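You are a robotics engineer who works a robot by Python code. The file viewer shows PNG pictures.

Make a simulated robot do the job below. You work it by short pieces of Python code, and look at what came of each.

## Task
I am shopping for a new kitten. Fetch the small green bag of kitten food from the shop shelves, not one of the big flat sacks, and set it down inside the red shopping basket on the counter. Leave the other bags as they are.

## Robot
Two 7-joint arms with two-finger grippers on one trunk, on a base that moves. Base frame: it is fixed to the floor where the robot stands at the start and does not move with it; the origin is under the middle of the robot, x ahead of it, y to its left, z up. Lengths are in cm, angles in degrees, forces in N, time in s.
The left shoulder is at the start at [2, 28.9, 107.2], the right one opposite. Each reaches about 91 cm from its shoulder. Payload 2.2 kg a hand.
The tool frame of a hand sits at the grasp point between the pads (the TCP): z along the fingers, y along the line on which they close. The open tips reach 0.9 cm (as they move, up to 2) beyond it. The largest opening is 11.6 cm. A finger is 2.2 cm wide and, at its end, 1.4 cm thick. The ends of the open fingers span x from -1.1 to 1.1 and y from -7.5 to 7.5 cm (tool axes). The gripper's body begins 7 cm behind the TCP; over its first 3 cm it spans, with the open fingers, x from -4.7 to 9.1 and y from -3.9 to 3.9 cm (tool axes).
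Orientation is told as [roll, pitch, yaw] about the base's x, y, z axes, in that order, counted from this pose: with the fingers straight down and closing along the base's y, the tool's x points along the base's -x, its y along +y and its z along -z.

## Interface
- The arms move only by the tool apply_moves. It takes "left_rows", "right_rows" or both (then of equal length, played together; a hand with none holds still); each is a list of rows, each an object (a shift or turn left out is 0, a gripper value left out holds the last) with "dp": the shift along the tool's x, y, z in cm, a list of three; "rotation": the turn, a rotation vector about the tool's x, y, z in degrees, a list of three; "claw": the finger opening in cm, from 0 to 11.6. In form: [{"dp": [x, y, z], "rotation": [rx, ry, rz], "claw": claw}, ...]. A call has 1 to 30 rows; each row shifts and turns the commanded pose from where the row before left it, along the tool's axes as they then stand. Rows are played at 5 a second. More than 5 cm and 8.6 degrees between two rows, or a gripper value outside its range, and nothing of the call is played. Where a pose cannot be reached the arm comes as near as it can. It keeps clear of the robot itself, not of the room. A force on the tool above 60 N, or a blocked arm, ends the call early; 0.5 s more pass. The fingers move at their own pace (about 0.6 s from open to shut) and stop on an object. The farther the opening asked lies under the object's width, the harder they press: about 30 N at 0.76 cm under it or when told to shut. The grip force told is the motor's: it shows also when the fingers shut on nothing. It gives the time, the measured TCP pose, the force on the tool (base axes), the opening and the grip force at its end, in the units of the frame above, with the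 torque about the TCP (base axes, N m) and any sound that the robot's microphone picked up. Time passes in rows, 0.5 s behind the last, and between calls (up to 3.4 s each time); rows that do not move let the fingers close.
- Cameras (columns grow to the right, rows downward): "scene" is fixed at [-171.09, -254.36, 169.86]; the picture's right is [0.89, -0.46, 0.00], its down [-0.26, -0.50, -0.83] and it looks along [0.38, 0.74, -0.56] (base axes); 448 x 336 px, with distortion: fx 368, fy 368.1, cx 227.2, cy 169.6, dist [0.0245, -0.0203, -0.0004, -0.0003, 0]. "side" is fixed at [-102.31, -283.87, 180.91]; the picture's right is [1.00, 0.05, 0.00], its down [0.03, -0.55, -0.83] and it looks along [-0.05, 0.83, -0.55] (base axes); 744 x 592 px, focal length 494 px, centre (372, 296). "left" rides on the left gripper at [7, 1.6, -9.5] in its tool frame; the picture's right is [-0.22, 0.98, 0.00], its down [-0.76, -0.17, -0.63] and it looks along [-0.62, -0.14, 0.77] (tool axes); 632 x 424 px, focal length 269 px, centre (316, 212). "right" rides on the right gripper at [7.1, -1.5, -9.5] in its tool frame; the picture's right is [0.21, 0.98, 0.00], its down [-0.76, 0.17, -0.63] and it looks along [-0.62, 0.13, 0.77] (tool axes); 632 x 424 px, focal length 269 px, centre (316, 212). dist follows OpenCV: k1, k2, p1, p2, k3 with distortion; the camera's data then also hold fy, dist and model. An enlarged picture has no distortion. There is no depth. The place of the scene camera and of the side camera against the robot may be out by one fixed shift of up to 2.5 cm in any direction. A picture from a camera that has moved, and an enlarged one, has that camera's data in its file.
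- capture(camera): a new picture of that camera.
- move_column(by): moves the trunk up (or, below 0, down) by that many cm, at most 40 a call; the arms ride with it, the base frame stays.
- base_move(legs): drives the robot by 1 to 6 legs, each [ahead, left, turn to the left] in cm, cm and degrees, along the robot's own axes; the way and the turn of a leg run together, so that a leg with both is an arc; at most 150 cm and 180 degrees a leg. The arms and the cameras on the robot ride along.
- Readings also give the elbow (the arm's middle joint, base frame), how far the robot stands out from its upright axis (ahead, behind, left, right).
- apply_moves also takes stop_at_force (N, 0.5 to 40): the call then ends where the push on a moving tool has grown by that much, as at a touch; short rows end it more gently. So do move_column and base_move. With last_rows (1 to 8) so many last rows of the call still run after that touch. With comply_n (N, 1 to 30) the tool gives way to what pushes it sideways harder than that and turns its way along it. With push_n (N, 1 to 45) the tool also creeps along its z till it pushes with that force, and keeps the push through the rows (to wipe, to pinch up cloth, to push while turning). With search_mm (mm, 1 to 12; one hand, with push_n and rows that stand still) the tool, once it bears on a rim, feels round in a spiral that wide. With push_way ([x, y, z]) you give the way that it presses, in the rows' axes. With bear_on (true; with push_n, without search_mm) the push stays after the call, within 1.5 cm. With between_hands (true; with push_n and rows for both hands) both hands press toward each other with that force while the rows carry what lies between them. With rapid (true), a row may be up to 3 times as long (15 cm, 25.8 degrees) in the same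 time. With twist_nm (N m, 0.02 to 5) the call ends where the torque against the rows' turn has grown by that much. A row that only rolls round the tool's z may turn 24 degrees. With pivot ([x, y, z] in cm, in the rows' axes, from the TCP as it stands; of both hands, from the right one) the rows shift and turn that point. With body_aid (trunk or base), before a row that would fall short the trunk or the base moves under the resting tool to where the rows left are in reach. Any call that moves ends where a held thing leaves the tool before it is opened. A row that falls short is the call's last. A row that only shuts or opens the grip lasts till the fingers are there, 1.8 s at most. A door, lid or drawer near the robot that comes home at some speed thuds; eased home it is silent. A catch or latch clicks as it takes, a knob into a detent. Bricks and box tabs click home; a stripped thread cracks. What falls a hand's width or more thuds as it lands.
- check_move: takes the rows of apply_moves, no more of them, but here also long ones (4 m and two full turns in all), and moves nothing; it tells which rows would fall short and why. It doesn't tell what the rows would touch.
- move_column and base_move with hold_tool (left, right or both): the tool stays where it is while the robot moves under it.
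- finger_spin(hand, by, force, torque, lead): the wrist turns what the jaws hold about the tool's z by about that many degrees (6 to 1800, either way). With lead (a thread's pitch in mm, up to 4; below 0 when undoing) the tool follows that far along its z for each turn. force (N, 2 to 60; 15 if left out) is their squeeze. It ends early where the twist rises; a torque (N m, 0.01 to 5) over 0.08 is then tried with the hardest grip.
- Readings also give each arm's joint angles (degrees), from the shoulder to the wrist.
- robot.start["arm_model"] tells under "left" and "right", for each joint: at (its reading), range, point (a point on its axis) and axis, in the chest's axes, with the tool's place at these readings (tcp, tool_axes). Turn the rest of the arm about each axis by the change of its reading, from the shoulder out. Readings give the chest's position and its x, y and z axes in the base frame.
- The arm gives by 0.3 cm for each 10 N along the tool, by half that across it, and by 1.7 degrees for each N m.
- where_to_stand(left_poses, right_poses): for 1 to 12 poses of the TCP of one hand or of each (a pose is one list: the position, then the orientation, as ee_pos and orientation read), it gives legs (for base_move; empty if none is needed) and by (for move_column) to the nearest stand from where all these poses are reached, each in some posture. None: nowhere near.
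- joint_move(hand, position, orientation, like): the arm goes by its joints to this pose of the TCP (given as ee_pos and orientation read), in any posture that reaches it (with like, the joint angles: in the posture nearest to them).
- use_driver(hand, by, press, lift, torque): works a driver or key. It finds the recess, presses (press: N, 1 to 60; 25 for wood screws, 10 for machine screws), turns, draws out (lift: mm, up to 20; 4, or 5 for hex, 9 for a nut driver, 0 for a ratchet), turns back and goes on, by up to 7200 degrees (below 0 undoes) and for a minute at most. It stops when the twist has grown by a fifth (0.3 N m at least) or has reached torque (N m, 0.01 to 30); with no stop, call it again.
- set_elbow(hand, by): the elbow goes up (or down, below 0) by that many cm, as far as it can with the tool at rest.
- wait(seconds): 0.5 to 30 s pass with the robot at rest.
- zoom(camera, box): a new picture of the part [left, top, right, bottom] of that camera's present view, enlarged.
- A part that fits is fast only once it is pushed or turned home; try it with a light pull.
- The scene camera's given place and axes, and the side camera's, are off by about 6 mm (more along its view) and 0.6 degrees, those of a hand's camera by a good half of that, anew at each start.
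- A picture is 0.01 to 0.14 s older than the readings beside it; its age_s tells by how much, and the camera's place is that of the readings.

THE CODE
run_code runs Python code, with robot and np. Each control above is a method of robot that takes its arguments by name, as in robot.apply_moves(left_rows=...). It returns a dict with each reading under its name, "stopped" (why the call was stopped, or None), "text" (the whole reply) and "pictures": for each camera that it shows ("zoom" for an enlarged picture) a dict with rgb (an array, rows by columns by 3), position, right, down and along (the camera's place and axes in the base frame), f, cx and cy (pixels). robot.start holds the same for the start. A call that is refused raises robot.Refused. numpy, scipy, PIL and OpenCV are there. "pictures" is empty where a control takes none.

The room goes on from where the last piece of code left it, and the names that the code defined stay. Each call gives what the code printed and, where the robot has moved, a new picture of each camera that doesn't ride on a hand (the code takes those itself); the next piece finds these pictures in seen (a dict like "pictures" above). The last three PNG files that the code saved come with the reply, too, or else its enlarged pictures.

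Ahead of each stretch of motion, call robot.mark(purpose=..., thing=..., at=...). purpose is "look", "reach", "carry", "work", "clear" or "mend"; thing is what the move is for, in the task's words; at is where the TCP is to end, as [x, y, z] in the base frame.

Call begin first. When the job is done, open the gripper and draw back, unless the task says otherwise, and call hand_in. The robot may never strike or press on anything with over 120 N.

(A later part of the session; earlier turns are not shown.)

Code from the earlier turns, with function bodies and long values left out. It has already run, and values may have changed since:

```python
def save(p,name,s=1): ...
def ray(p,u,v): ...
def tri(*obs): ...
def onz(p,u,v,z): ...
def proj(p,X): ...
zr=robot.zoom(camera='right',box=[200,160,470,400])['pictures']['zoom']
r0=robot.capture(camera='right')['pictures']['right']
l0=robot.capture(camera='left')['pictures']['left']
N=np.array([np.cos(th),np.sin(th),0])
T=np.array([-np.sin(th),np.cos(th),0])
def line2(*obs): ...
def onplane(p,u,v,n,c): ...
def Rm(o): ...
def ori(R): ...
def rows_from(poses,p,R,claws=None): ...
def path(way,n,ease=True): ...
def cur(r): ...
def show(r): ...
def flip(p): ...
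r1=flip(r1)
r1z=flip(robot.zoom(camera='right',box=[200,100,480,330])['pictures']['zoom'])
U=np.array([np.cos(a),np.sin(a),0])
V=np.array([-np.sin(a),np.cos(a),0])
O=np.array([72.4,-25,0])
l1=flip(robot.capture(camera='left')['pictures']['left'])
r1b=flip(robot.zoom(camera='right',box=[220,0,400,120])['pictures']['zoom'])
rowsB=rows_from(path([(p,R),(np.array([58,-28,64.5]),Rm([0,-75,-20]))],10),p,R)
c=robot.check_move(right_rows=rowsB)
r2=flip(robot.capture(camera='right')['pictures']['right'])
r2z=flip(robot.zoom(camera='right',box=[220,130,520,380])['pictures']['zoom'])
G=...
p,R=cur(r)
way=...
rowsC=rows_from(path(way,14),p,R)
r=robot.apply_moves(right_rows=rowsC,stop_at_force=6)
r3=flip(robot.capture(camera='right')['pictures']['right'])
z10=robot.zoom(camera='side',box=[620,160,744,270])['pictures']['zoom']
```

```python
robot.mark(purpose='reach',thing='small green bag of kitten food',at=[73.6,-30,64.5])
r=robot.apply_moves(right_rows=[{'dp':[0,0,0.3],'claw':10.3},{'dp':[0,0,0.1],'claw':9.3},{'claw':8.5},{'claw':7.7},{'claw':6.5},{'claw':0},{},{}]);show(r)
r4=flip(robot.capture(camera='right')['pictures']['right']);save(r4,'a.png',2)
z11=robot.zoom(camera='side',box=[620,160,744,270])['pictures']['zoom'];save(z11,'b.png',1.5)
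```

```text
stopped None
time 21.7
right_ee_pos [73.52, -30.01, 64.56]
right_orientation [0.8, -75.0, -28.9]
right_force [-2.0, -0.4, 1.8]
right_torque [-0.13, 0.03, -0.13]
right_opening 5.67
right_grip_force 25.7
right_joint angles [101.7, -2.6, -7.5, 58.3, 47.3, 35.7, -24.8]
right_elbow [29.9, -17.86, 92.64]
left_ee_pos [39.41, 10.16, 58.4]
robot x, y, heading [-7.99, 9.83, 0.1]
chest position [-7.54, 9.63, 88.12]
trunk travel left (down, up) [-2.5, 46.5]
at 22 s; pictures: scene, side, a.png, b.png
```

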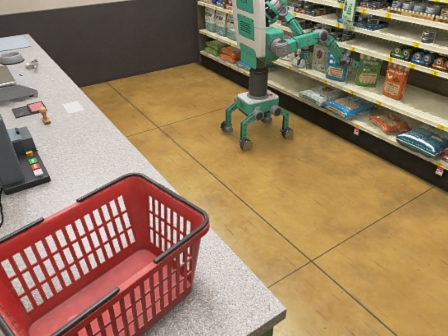

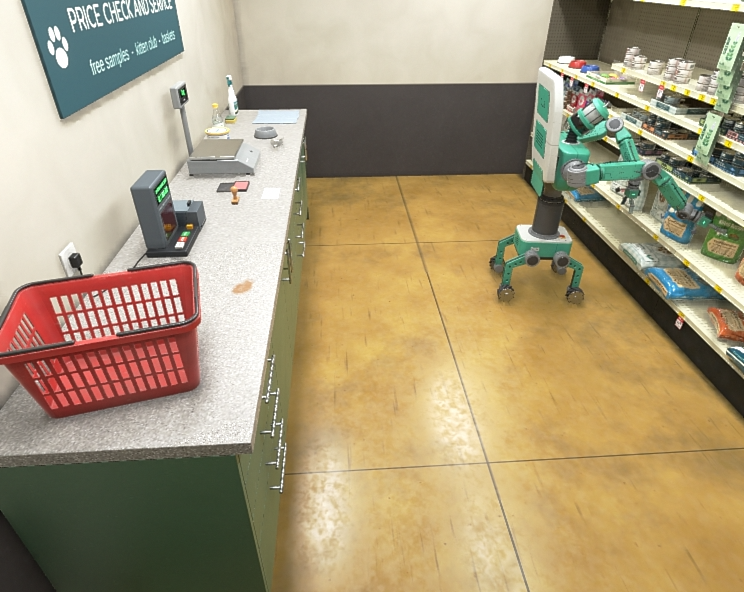

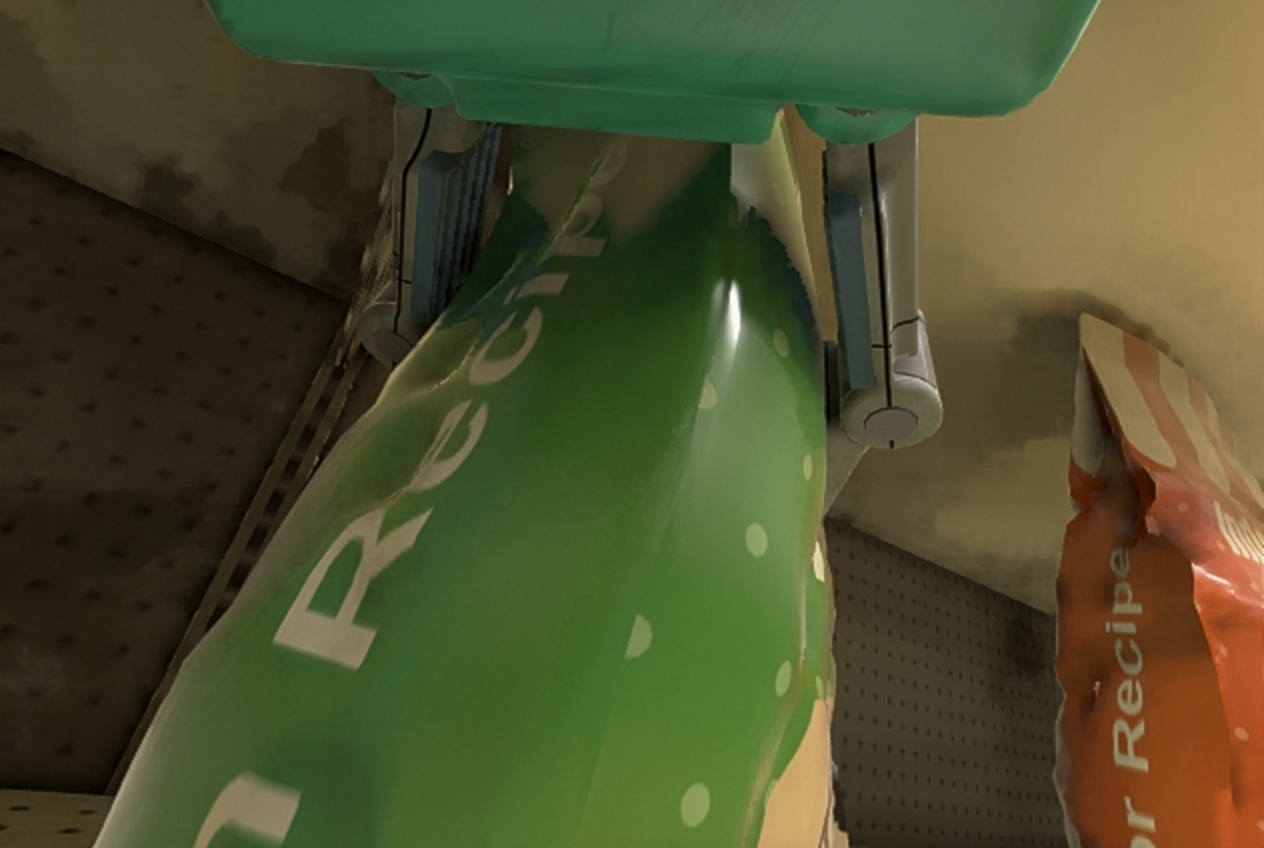

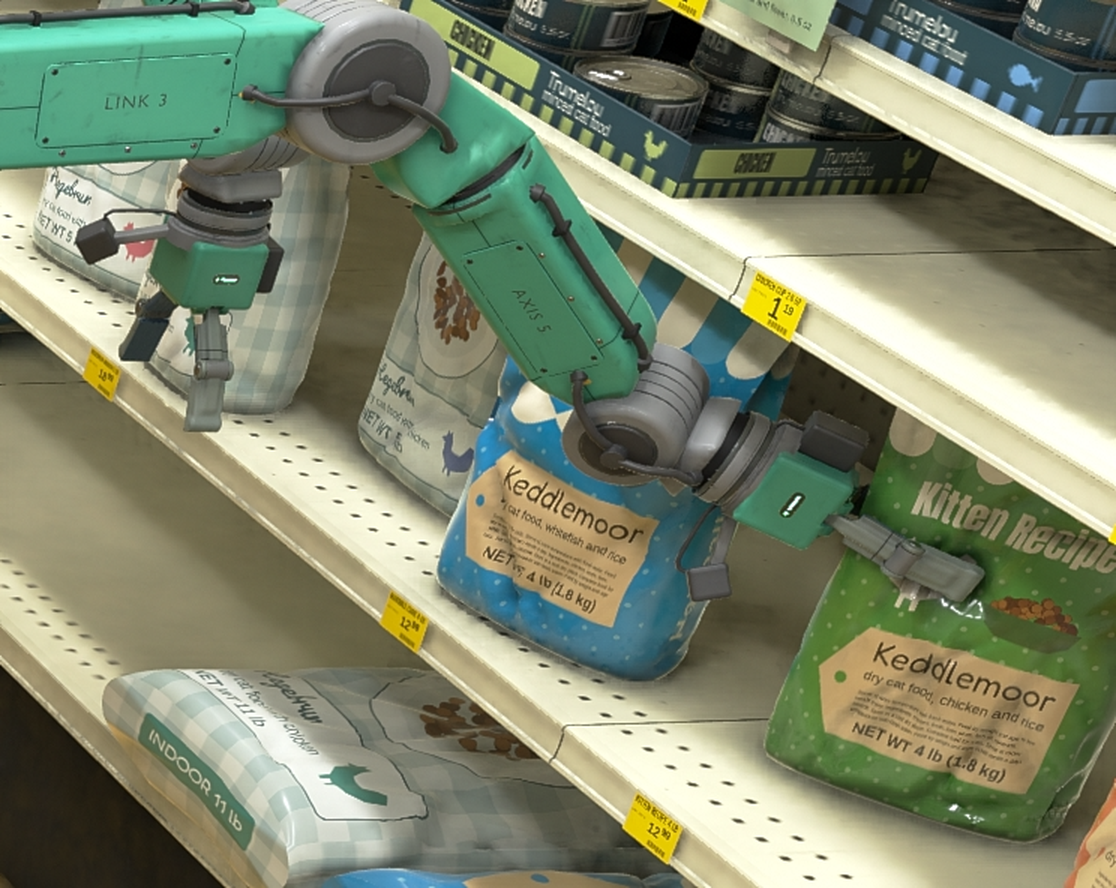

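```python
p,R=cur(r)
robot.mark(purpose='carry',thing='small green bag of kitten food',at=(p+[0,0,1.2]).tolist())
r=robot.apply_moves(right_rows=rows_from(path([(p,R),(p+[0,0,1.2],R)],4),p,R)+[{},{}]);show(r)
r5=flip(robot.capture(camera='right')['pictures']['right']);save(r5,'a.png',2)
z12=robot.zoom(camera='side',box=[620,160,744,270])['pictures']['zoom'];save(z12,'b.png',1.5)
```

```text
stopped None
time 25.1
right_ee_pos [73.77, -30.01, 65.33]
right_orientation [0.9, -74.8, -29.0]
right_force [0.1, -0.2, -10.1]
right_torque [0.16, -0.06, -0.1]
right_opening 5.73
right_grip_force 21.1
right_joint angles [103.1, -2.9, -7.5, 59.4, 48.0, 35.5, -25.4]
right_elbow [30.1, -17.67, 93.29]
left_ee_pos [39.32, 10.31, 58.27]
robot x, y, heading [-7.99, 9.83, 0.1]
chest position [-7.44, 9.55, 87.94]
trunk travel left (down, up) [-2.5, 46.5]
at 26 s; pictures: scene, side, a.png, b.png
```

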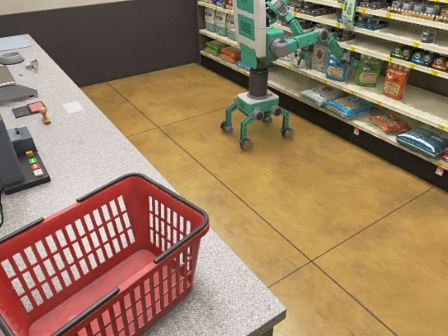

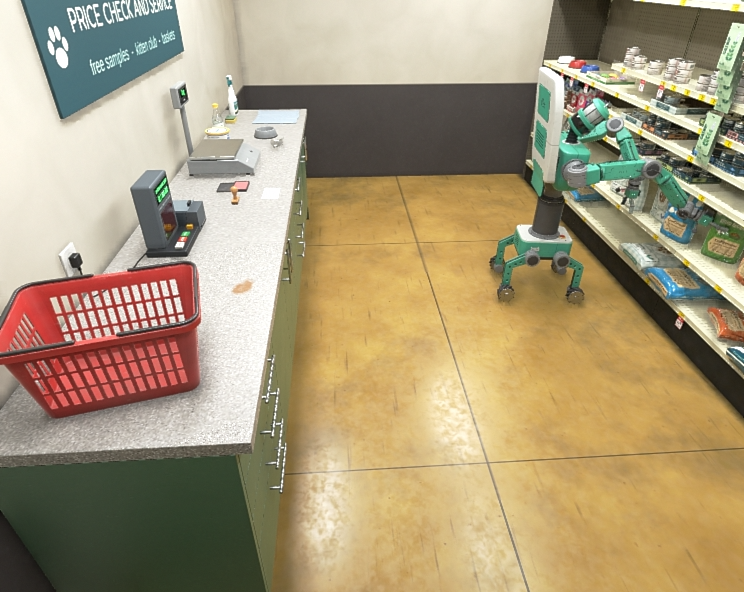

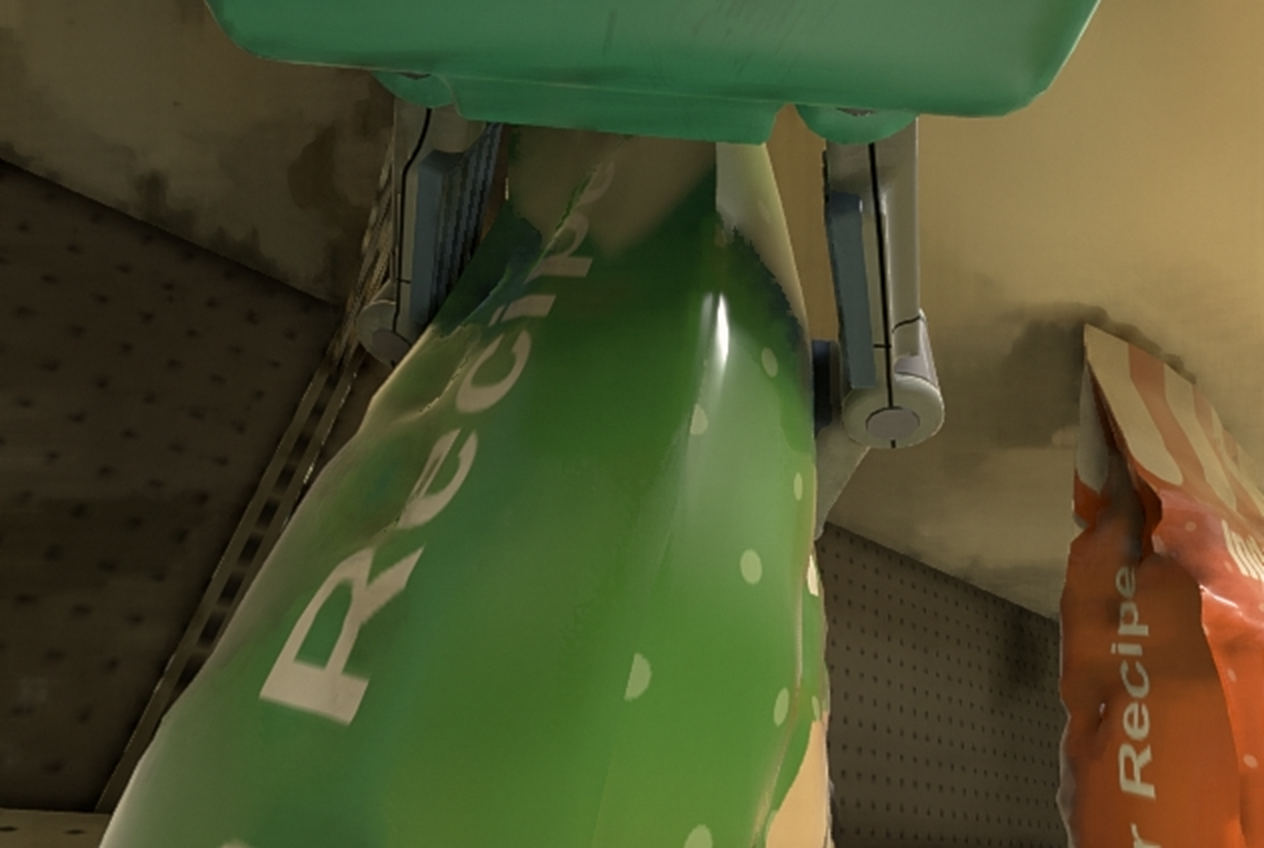

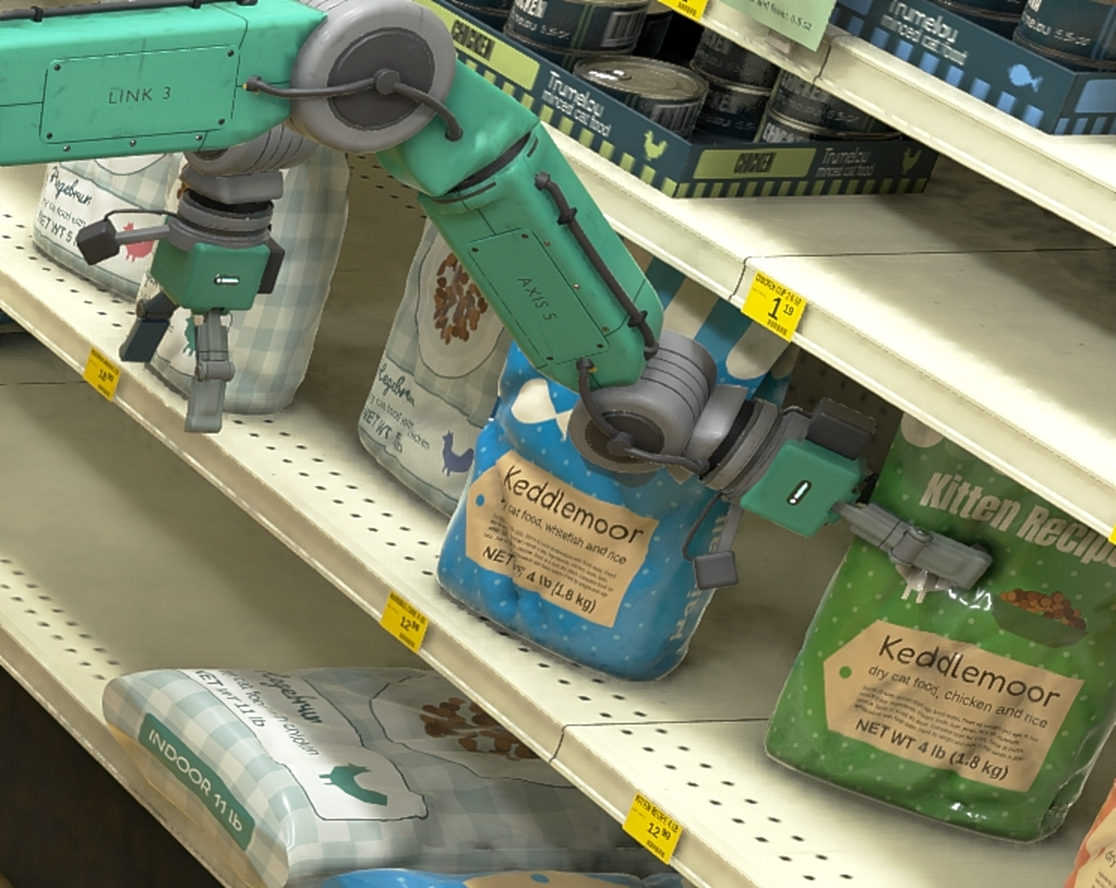

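```python
p,R=cur(r)
robot.mark(purpose='carry',thing='small green bag of kitten food',at=(p+[-0.5,0,1.2]).tolist())
r=robot.apply_moves(right_rows=rows_from(path([(p,R),(p+[-0.5,0,1.2],R)],4),p,R,claws=[0]*4)+[{},{}]);show(r)
r6=flip(robot.capture(camera='right')['pictures']['right']);save(r6,'a.png',2)
z13=robot.zoom(camera='side',box=[620,160,744,270])['pictures']['zoom'];save(z13,'b.png',1.5)
save(robot.zoom(camera='scene',box=[335,38,410,94])['pictures']['zoom'],'c.png',2)
```

```text
stopped None
time 28.0
right_ee_pos [73.13, -30.2, 67.22]
right_orientation [0.8, -73.9, -28.9]
right_force [0.4, -0.2, -18.5]
right_torque [0.35, 0.39, 0.04]
right_opening 5.12
right_grip_force 24.6
right_joint angles [106.9, -3.0, -7.2, 63.6, 47.5, 35.0, -24.9]
right_elbow [29.38, -17.52, 95.76]
left_ee_pos [39.36, 10.3, 58.24]
robot x, y, heading [-7.99, 9.83, 0.1]
chest position [-7.22, 9.55, 87.94]
trunk travel left (down, up) [-2.5, 46.5]
at 28 s; pictures: scene, side, a.png, b.png, c.png
```

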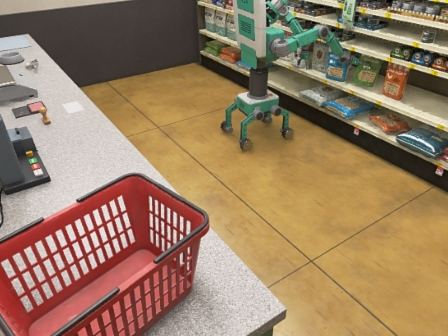

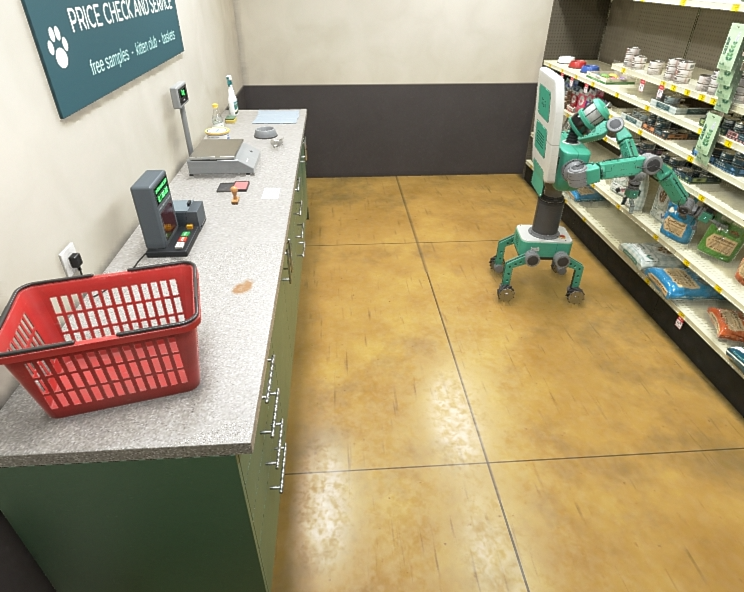

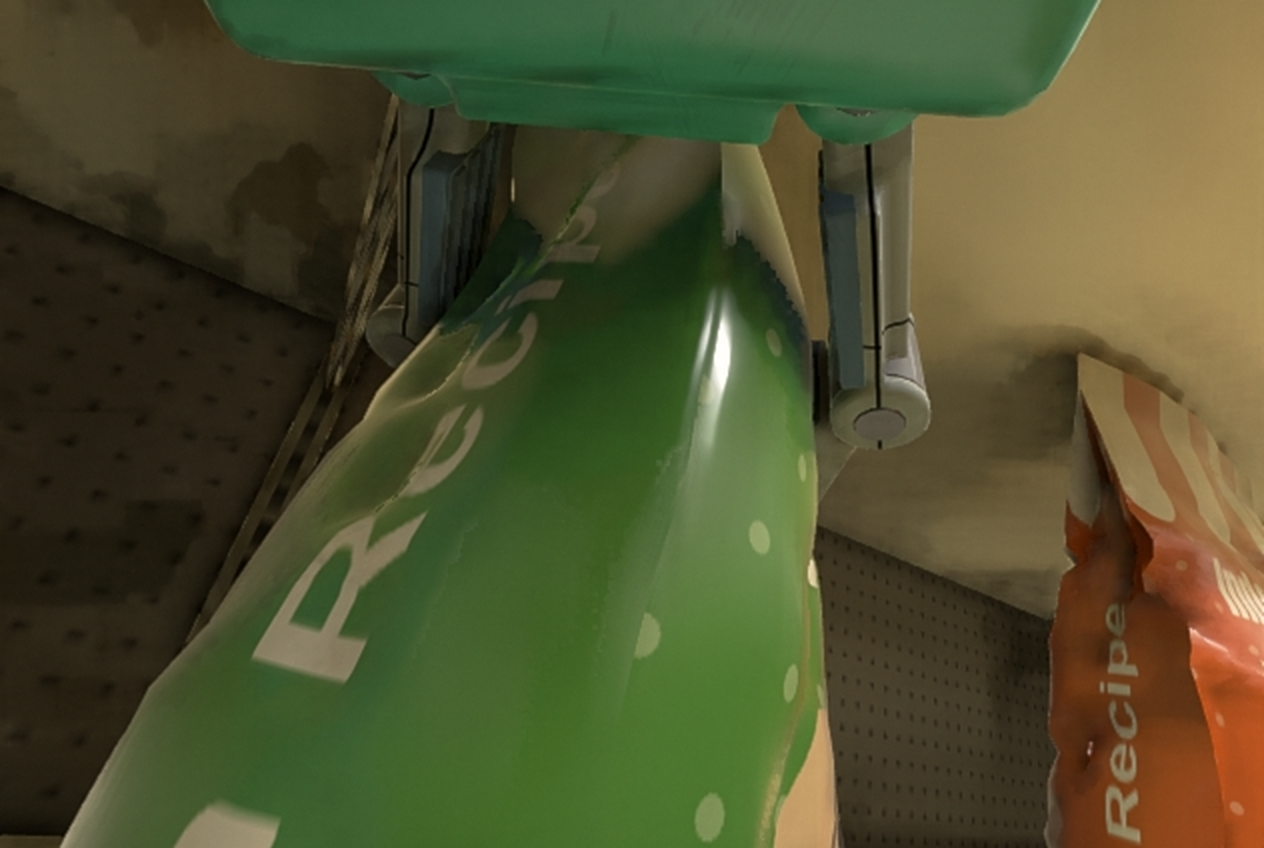

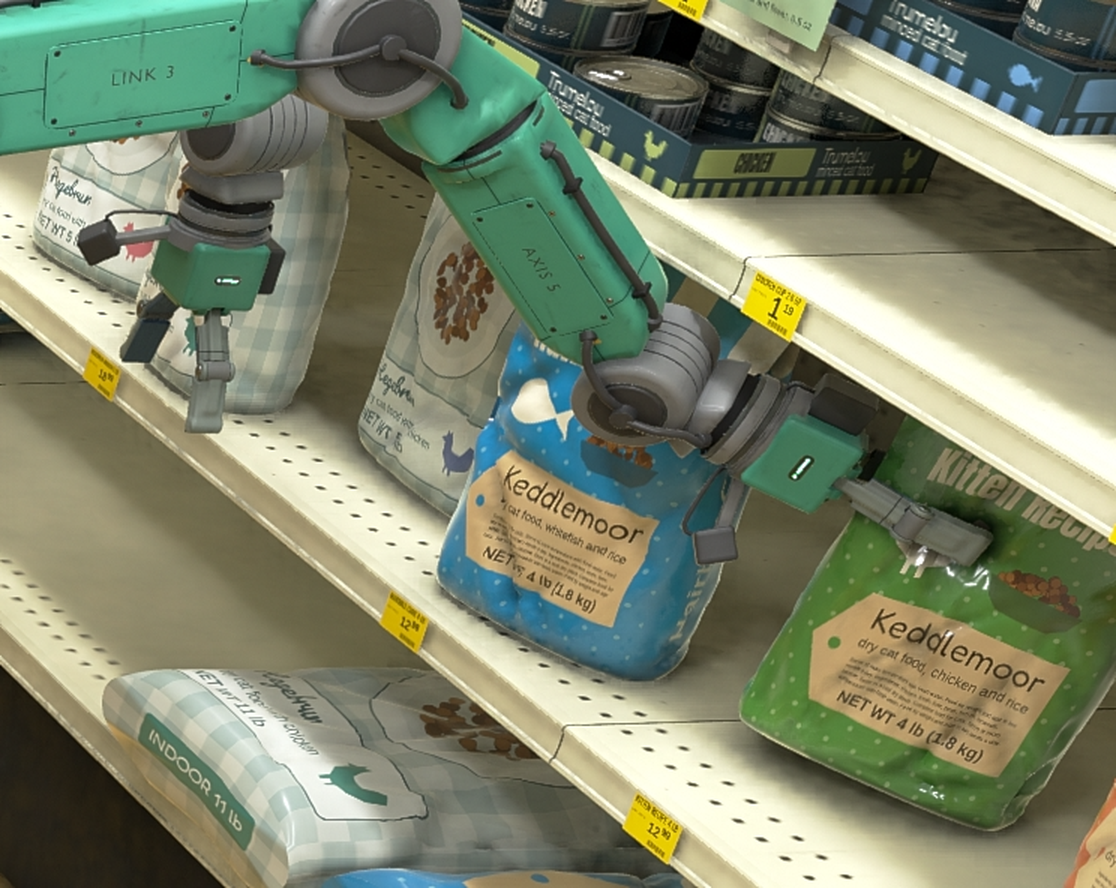

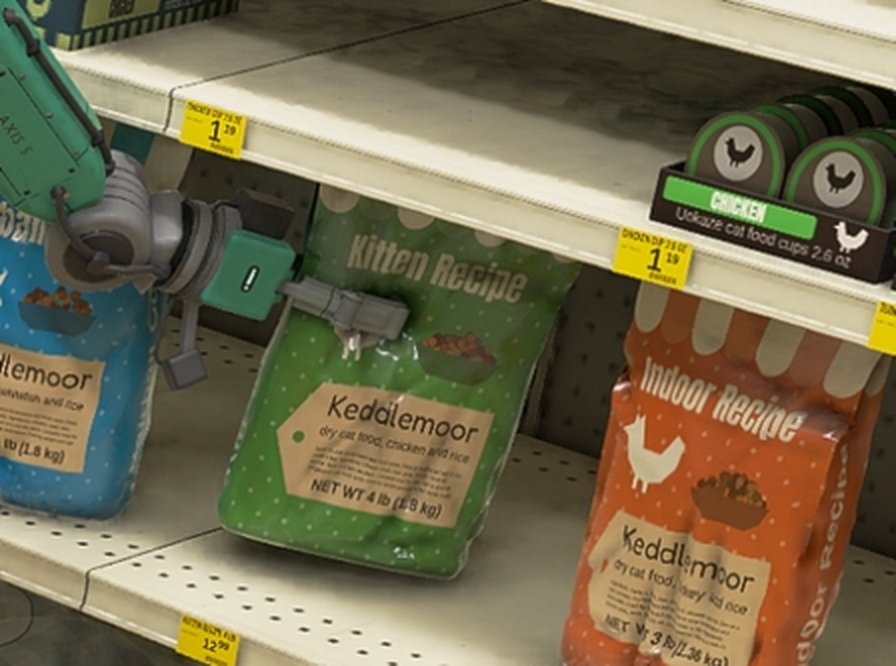

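```python
p,R=cur(r)
way=[(p,R),(p-4*N+[0,0,-1.0],Rm([0,-77,-27])),(p-14*N+[0,0,-1.2],Rm([0,-78,-24]))]
rowsD=rows_from(path(way,10),p,R,claws=[0]*10)
print(robot.check_move(right_rows=rowsD)['text'])
robot.mark(purpose='carry',thing='small green bag of kitten food',at=way[-1][0].tolist())
r=robot.apply_moves(right_rows=rowsD,stop_at_force=12);show(r)
r7=flip(robot.capture(camera='right')['pictures']['right']);save(r7,'a.png',2)
z14=robot.zoom(camera='side',box=[620,160,744,270])['pictures']['zoom'];save(z14,'b.png',1.5)
save(robot.zoom(camera='scene',box=[320,38,395,94])['pictures']['zoom'],'c.png',2)
```

```text
every row is in reach
stopped None
time 34.9
right_ee_pos [59.28, -31.91, 65.59]
right_orientation [-1.0, -78.9, -22.9]
right_force [0.1, 0.4, -14.7]
right_torque [0.36, 0.3, 0.05]
right_opening 4.75
right_grip_force 26.0
right_joint angles [116.2, -1.0, -7.3, 99.9, 22.4, 61.6, 0.1]
right_elbow [27.97, -19.06, 101.55]
left_ee_pos [39.33, 10.31, 58.25]
robot x, y, heading [-7.99, 9.83, 0.1]
chest position [-7.32, 9.35, 88.0]
trunk travel left (down, up) [-2.5, 46.5]
at 35 s; pictures: scene, side, a.png, b.png, c.png
```

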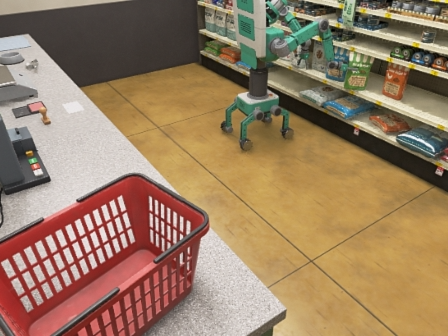

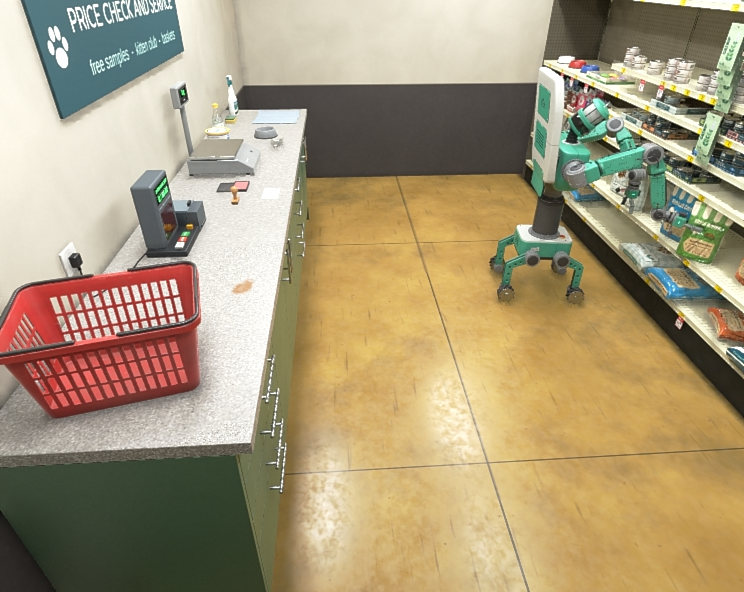

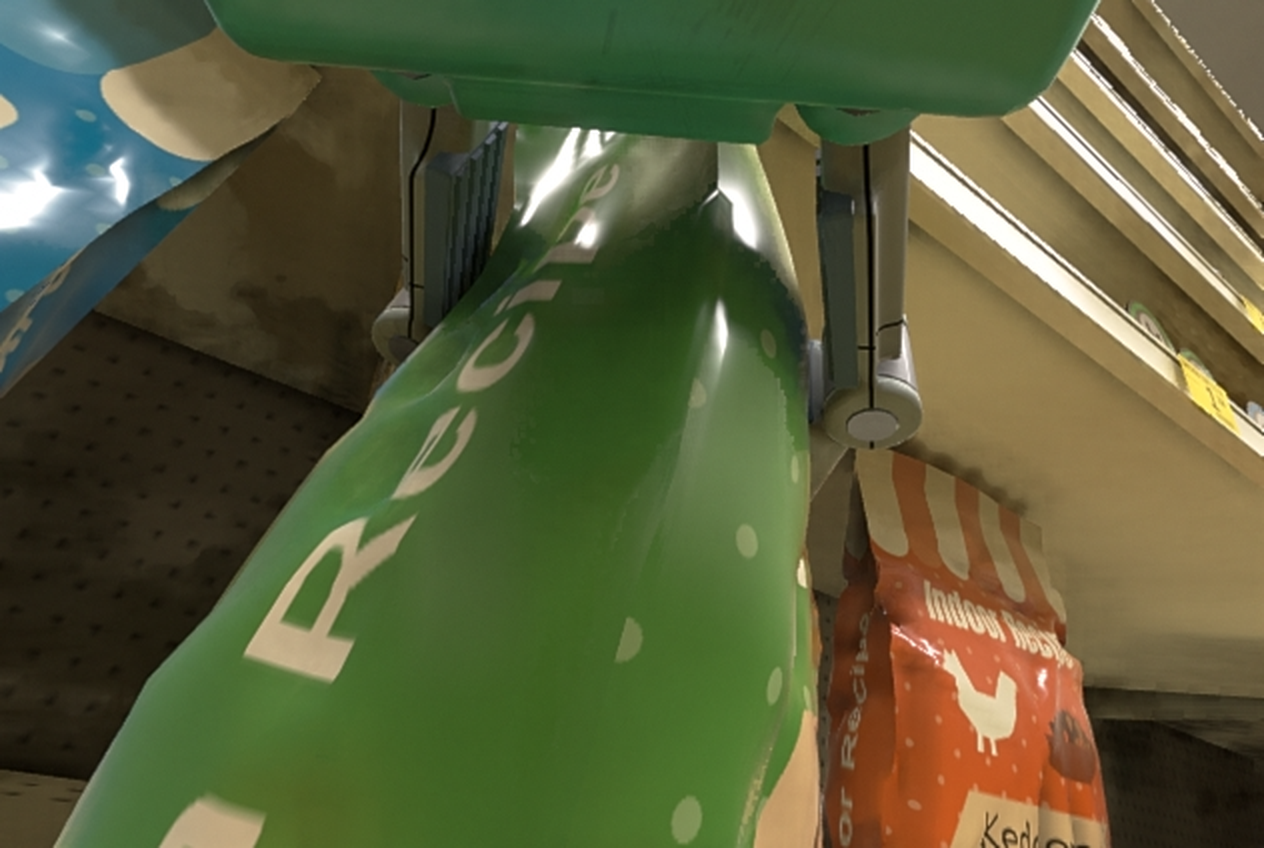

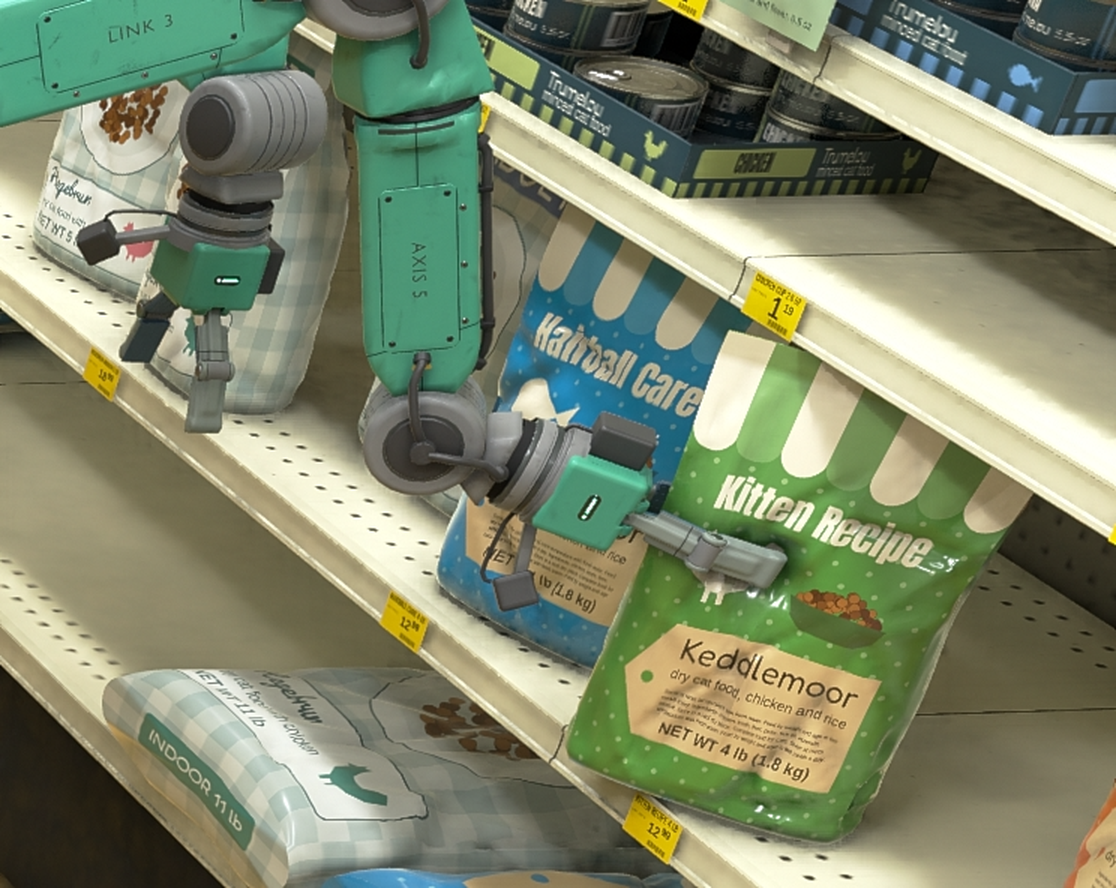

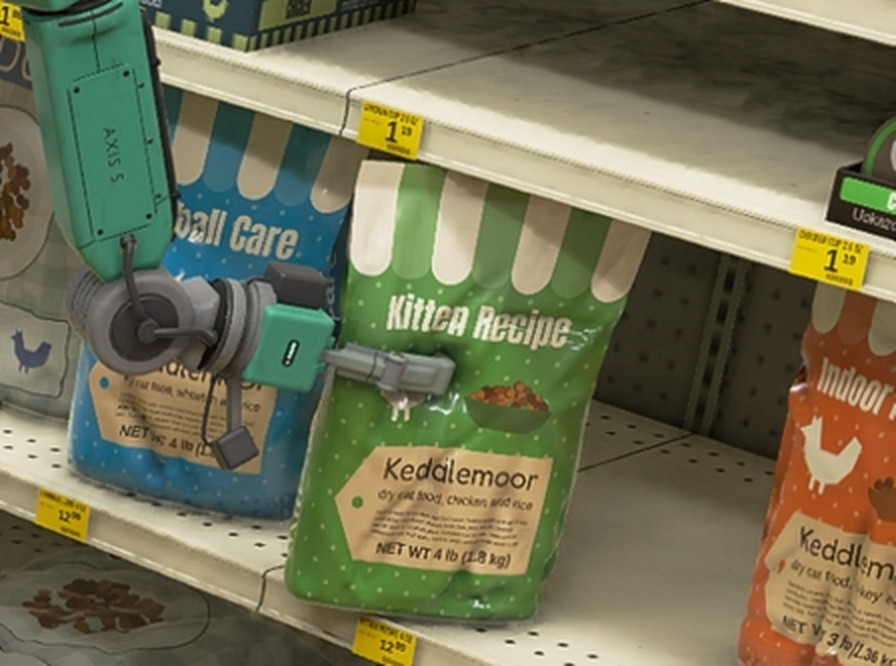

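```python
p,R=cur(r)
way=[(p,R),(p-6*N+[0,0,0.8],Rm([0,-75,-21])),(p-13*N+[0,0,1.3],Rm([0,-72,-17])),(p-20*N+[0,0,2],Rm([0,-68,-12]))]
rowsE=rows_from(path(way,16),p,R,claws=[0]*16)
print(robot.check_move(right_rows=rowsE)['text'])
robot.mark(purpose='carry',thing='small green bag of kitten food',at=way[-1][0].tolist())
r=robot.apply_moves(right_rows=rowsE);show(r)
r8=flip(robot.capture(camera='right')['pictures']['right']);save(r8,'a.png',2)
z15=robot.zoom(camera='side',box=[600,160,744,280])['pictures']['zoom'];save(z15,'b.png',1.5)
z16=robot.zoom(camera='scene',box=[305,38,415,120])['pictures']['zoom'];save(z16,'c.png',2)
```

```text
every row is in reach
stopped None
time 39.2
right_ee_pos [39.47, -34.51, 67.62]
right_orientation [-0.1, -67.7, -11.8]
right_force [0.5, -0.2, -18.5]
right_torque [0.25, 0.45, 0.02]
right_opening 4.73
right_grip_force 24.3
right_joint angles [130.4, 7.7, -19.6, 137.9, -10.1, 76.6, 9.0]
right_elbow [22.93, -25.13, 109.22]
left_ee_pos [39.33, 10.29, 58.26]
robot x, y, heading [-7.99, 9.83, 0.1]
chest position [-7.47, 9.39, 87.86]
trunk travel left (down, up) [-2.5, 46.5]
at 40 s; pictures: scene, side, a.png, b.png, c.png
```

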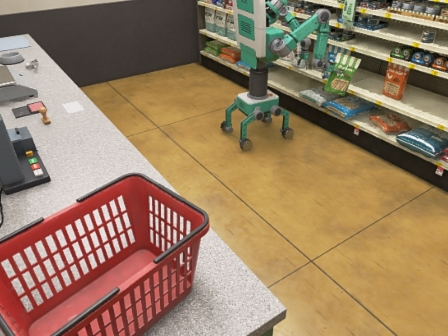

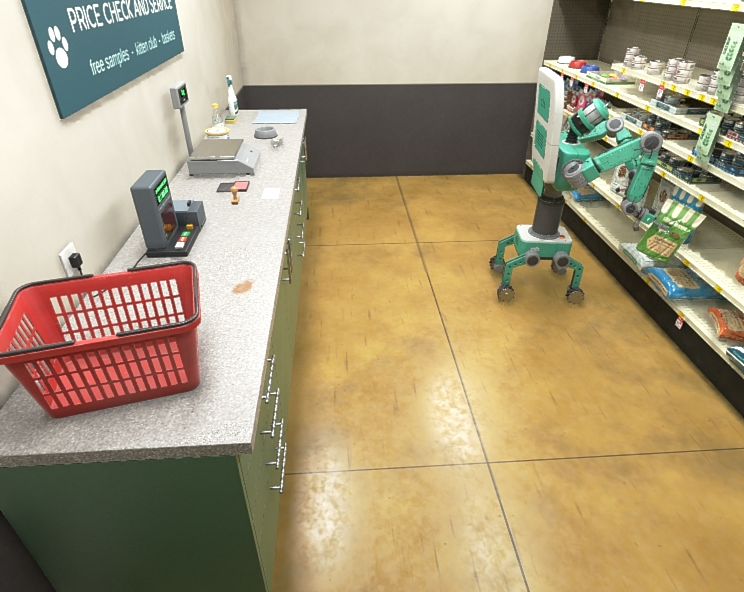

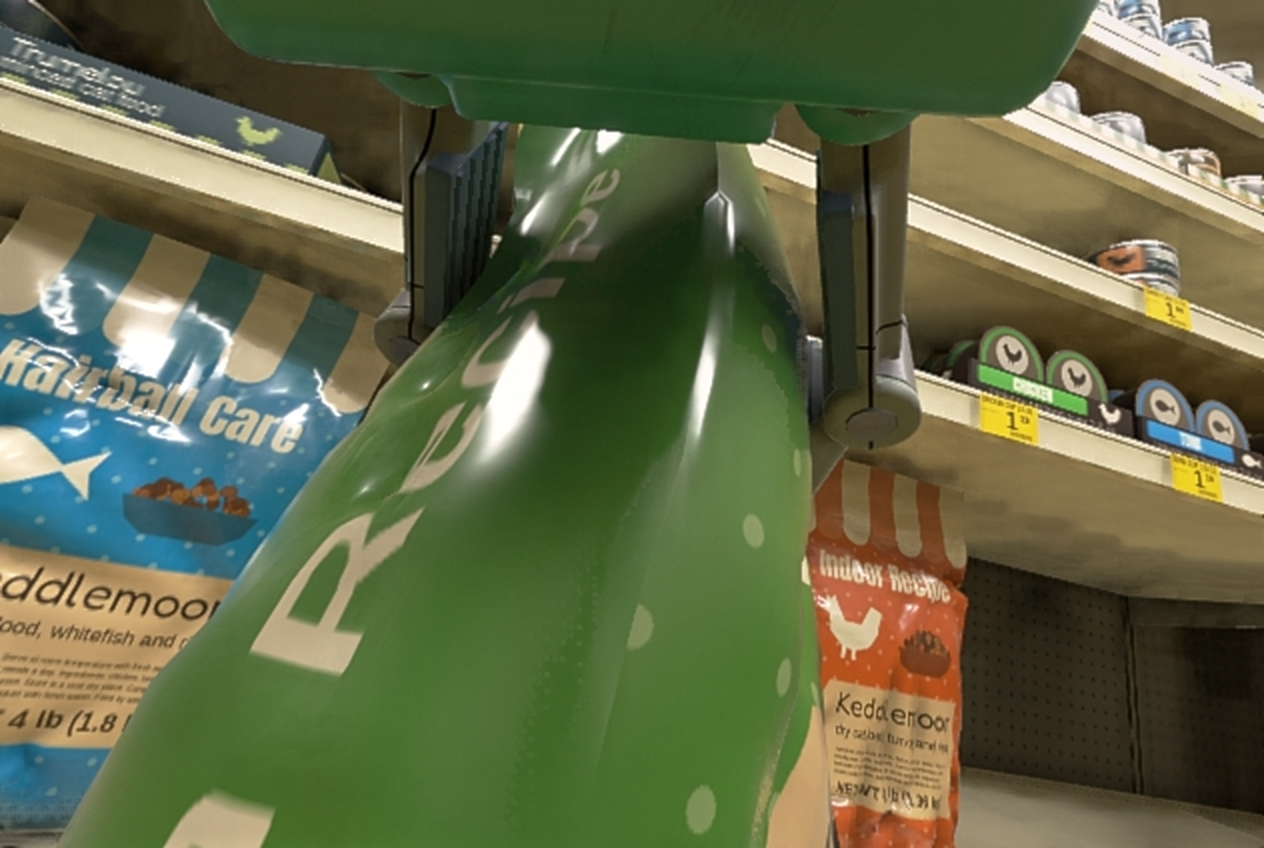

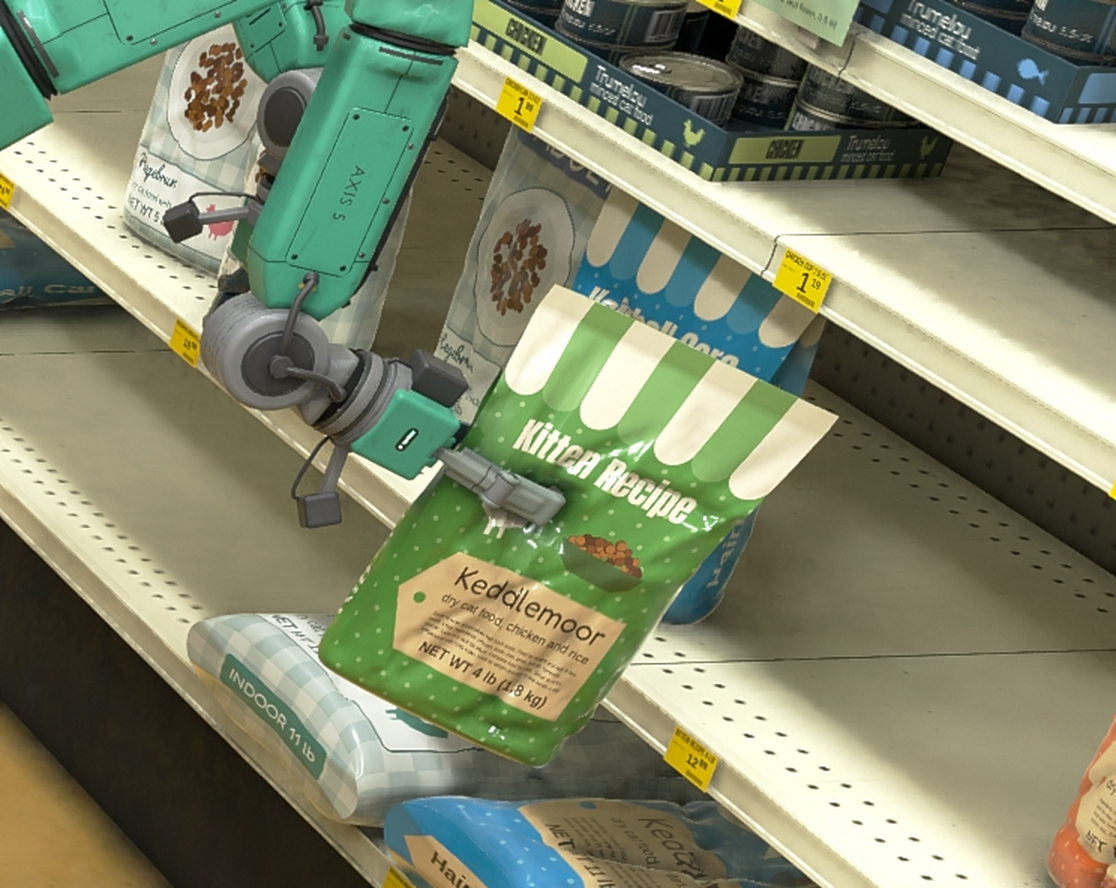

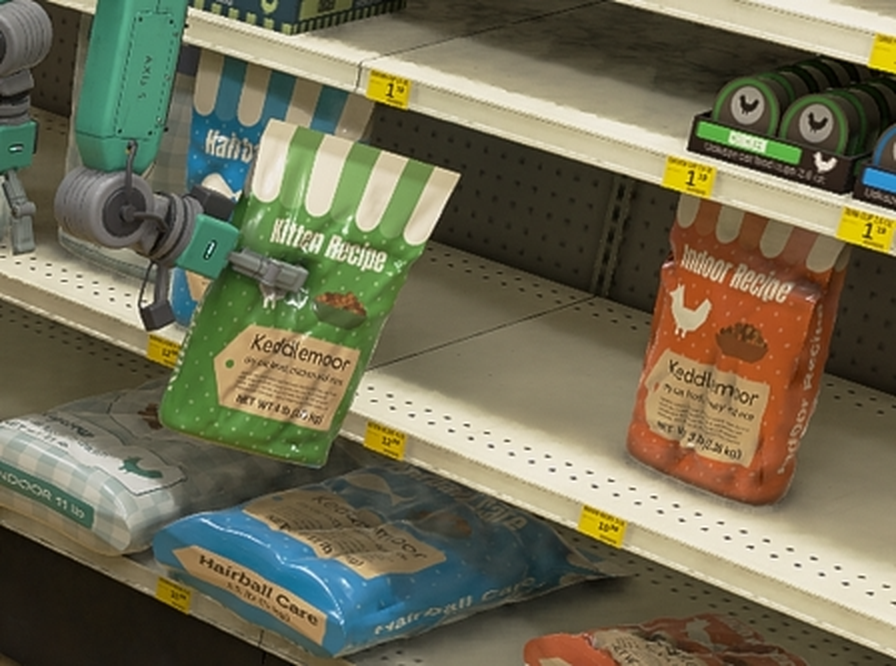

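```python
robot.mark(purpose='carry',thing='small green bag of kitten food',at=[-113,-153,67.6])
b0=np.array(r['robot x, y, heading'])
r=robot.base_move(legs=[[0,-40,-90]]);show(r)
print(np.array(r['robot x, y, heading'])-b0)
```

```text
stopped None
time 44.1
right_ee_pos [-79.13, -61.96, 67.69]
right_orientation [1.4, -68.2, -104.6]
right_force [-0.6, 0.2, -17.2]
right_torque [0.42, -0.21, -0.01]
right_opening 4.44
right_grip_force 27.6
right_joint angles [130.4, 7.9, -19.3, 138.0, -10.0, 77.3, 9.2]
right_elbow [-69.81, -45.97, 109.27]
left_ee_pos [-34.47, -62.89, 58.3]
robot x, y, heading [-34.04, -15.63, -91.5]
chest position [-34.31, -15.89, 87.99]
trunk travel left (down, up) [-2.4, 46.6]
[-26.05 -25.46 -91.6 ]
at 44 s; pictures: scene, side
```

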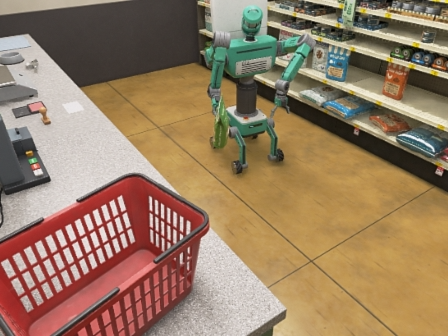

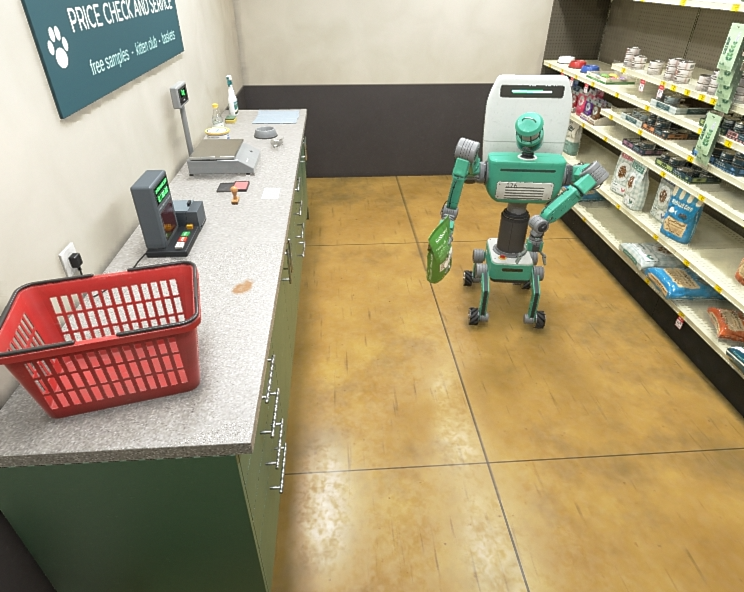

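```python
def leg(b,g):
    d=np.array(g[:2],float)-b[:2];w=np.radians((g[2]-b[2]+180)%360-180);a=np.radians(b[2])+w/2
    v=np.array([[np.cos(a),np.sin(a)],[-np.sin(a),np.cos(a)]])@d/np.sinc(w/2/np.pi)
    return [float(v[0]),float(v[1]),float(np.degrees(w))]
b=np.array(r['robot x, y, heading']);m=np.array([-35,-100,-100.]);g=np.array([-49,-178,-158.])
legs=[leg(b,m),leg(m,g)];print(legs)
robot.mark(purpose='carry',thing='small green bag of kitten food',at=[-110,-155,107.6])
r=robot.base_move(legs=legs);show(r)
if r['stopped'] is None and r['right_force'][2]<-14:
    r=robot.move_column(by=40);print(r['text'])
r9=flip(robot.capture(camera='right')['pictures']['right']);save(r9,'a.png',2)
l9=flip(robot.capture(camera='left')['pictures']['left']);save(l9,'b.png',2)
```

```text
[[84.1187922707663, 7.504576975061743, -8.5], [72.48330389864141, 39.88838682169299, -58.00000000000001]]
stopped None
time 52.8
right_ee_pos [-109.53, -157.76, 67.51]
right_orientation [1.4, -68.2, -169.3]
right_force [-0.6, 0.4, -18.1]
right_torque [-0.08, -0.48, 0.01]
right_opening 4.44
right_grip_force 27.0
right_joint angles [130.2, 8.1, -19.4, 137.9, -10.3, 77.4, 9.3]
right_elbow [-90.63, -159.78, 109.14]
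left_ee_pos [-91.22, -198.66, 58.13]
robot x, y, heading [-48.38, -178.87, -156.3]
chest position [-48.74, -178.98, 87.99]
trunk travel left (down, up) [-2.4, 46.6]
time: 59.4
left_ee_pos: [-91.3, -198.59, 98.23]
left_orientation: [0.1, 0.1, -156.1]
left_force: [0.6, 0.1, 0.1]
left_torque: [0.0, -0.02, -0.03]
left_opening: 11.43
left_grip_force: 0.1
left_joint angles: [114.0, -3.2, 44.6, 91.0, -58.0, -47.6, 71.4]
left_elbow: [-70.85, -216.15, 140.77]
right_ee_pos: [-109.44, -157.69, 107.46]
right_orientation: [1.3, -68.2, -169.3]
right_force: [0.1, 0.4, -18.1]
right_torque: [-0.06, -0.5, 0.02]
right_opening: 4.44
right_grip_force: 26.6
right_joint angles: [130.1, 8.0, -19.2, 138.2, -10.0, 77.8, 9.1]
right_elbow: [-90.82, -159.64, 149.0]
trunk travel left (down, up): [-42.4, 6.6]
robot x, y, heading: [-48.34, -178.83, -156.2]
stands out: [52.6, 30.6, 35.0, 48.4]
chest position: [-48.98, -178.66, 127.89]
chest axes: [[-0.9144, -0.4047, -0.0063], [0.4047, -0.9145, 0.0041], [-0.0074, 0.0012, 1.0]]
at 60 s; pictures: scene, side, a.png, b.png
```

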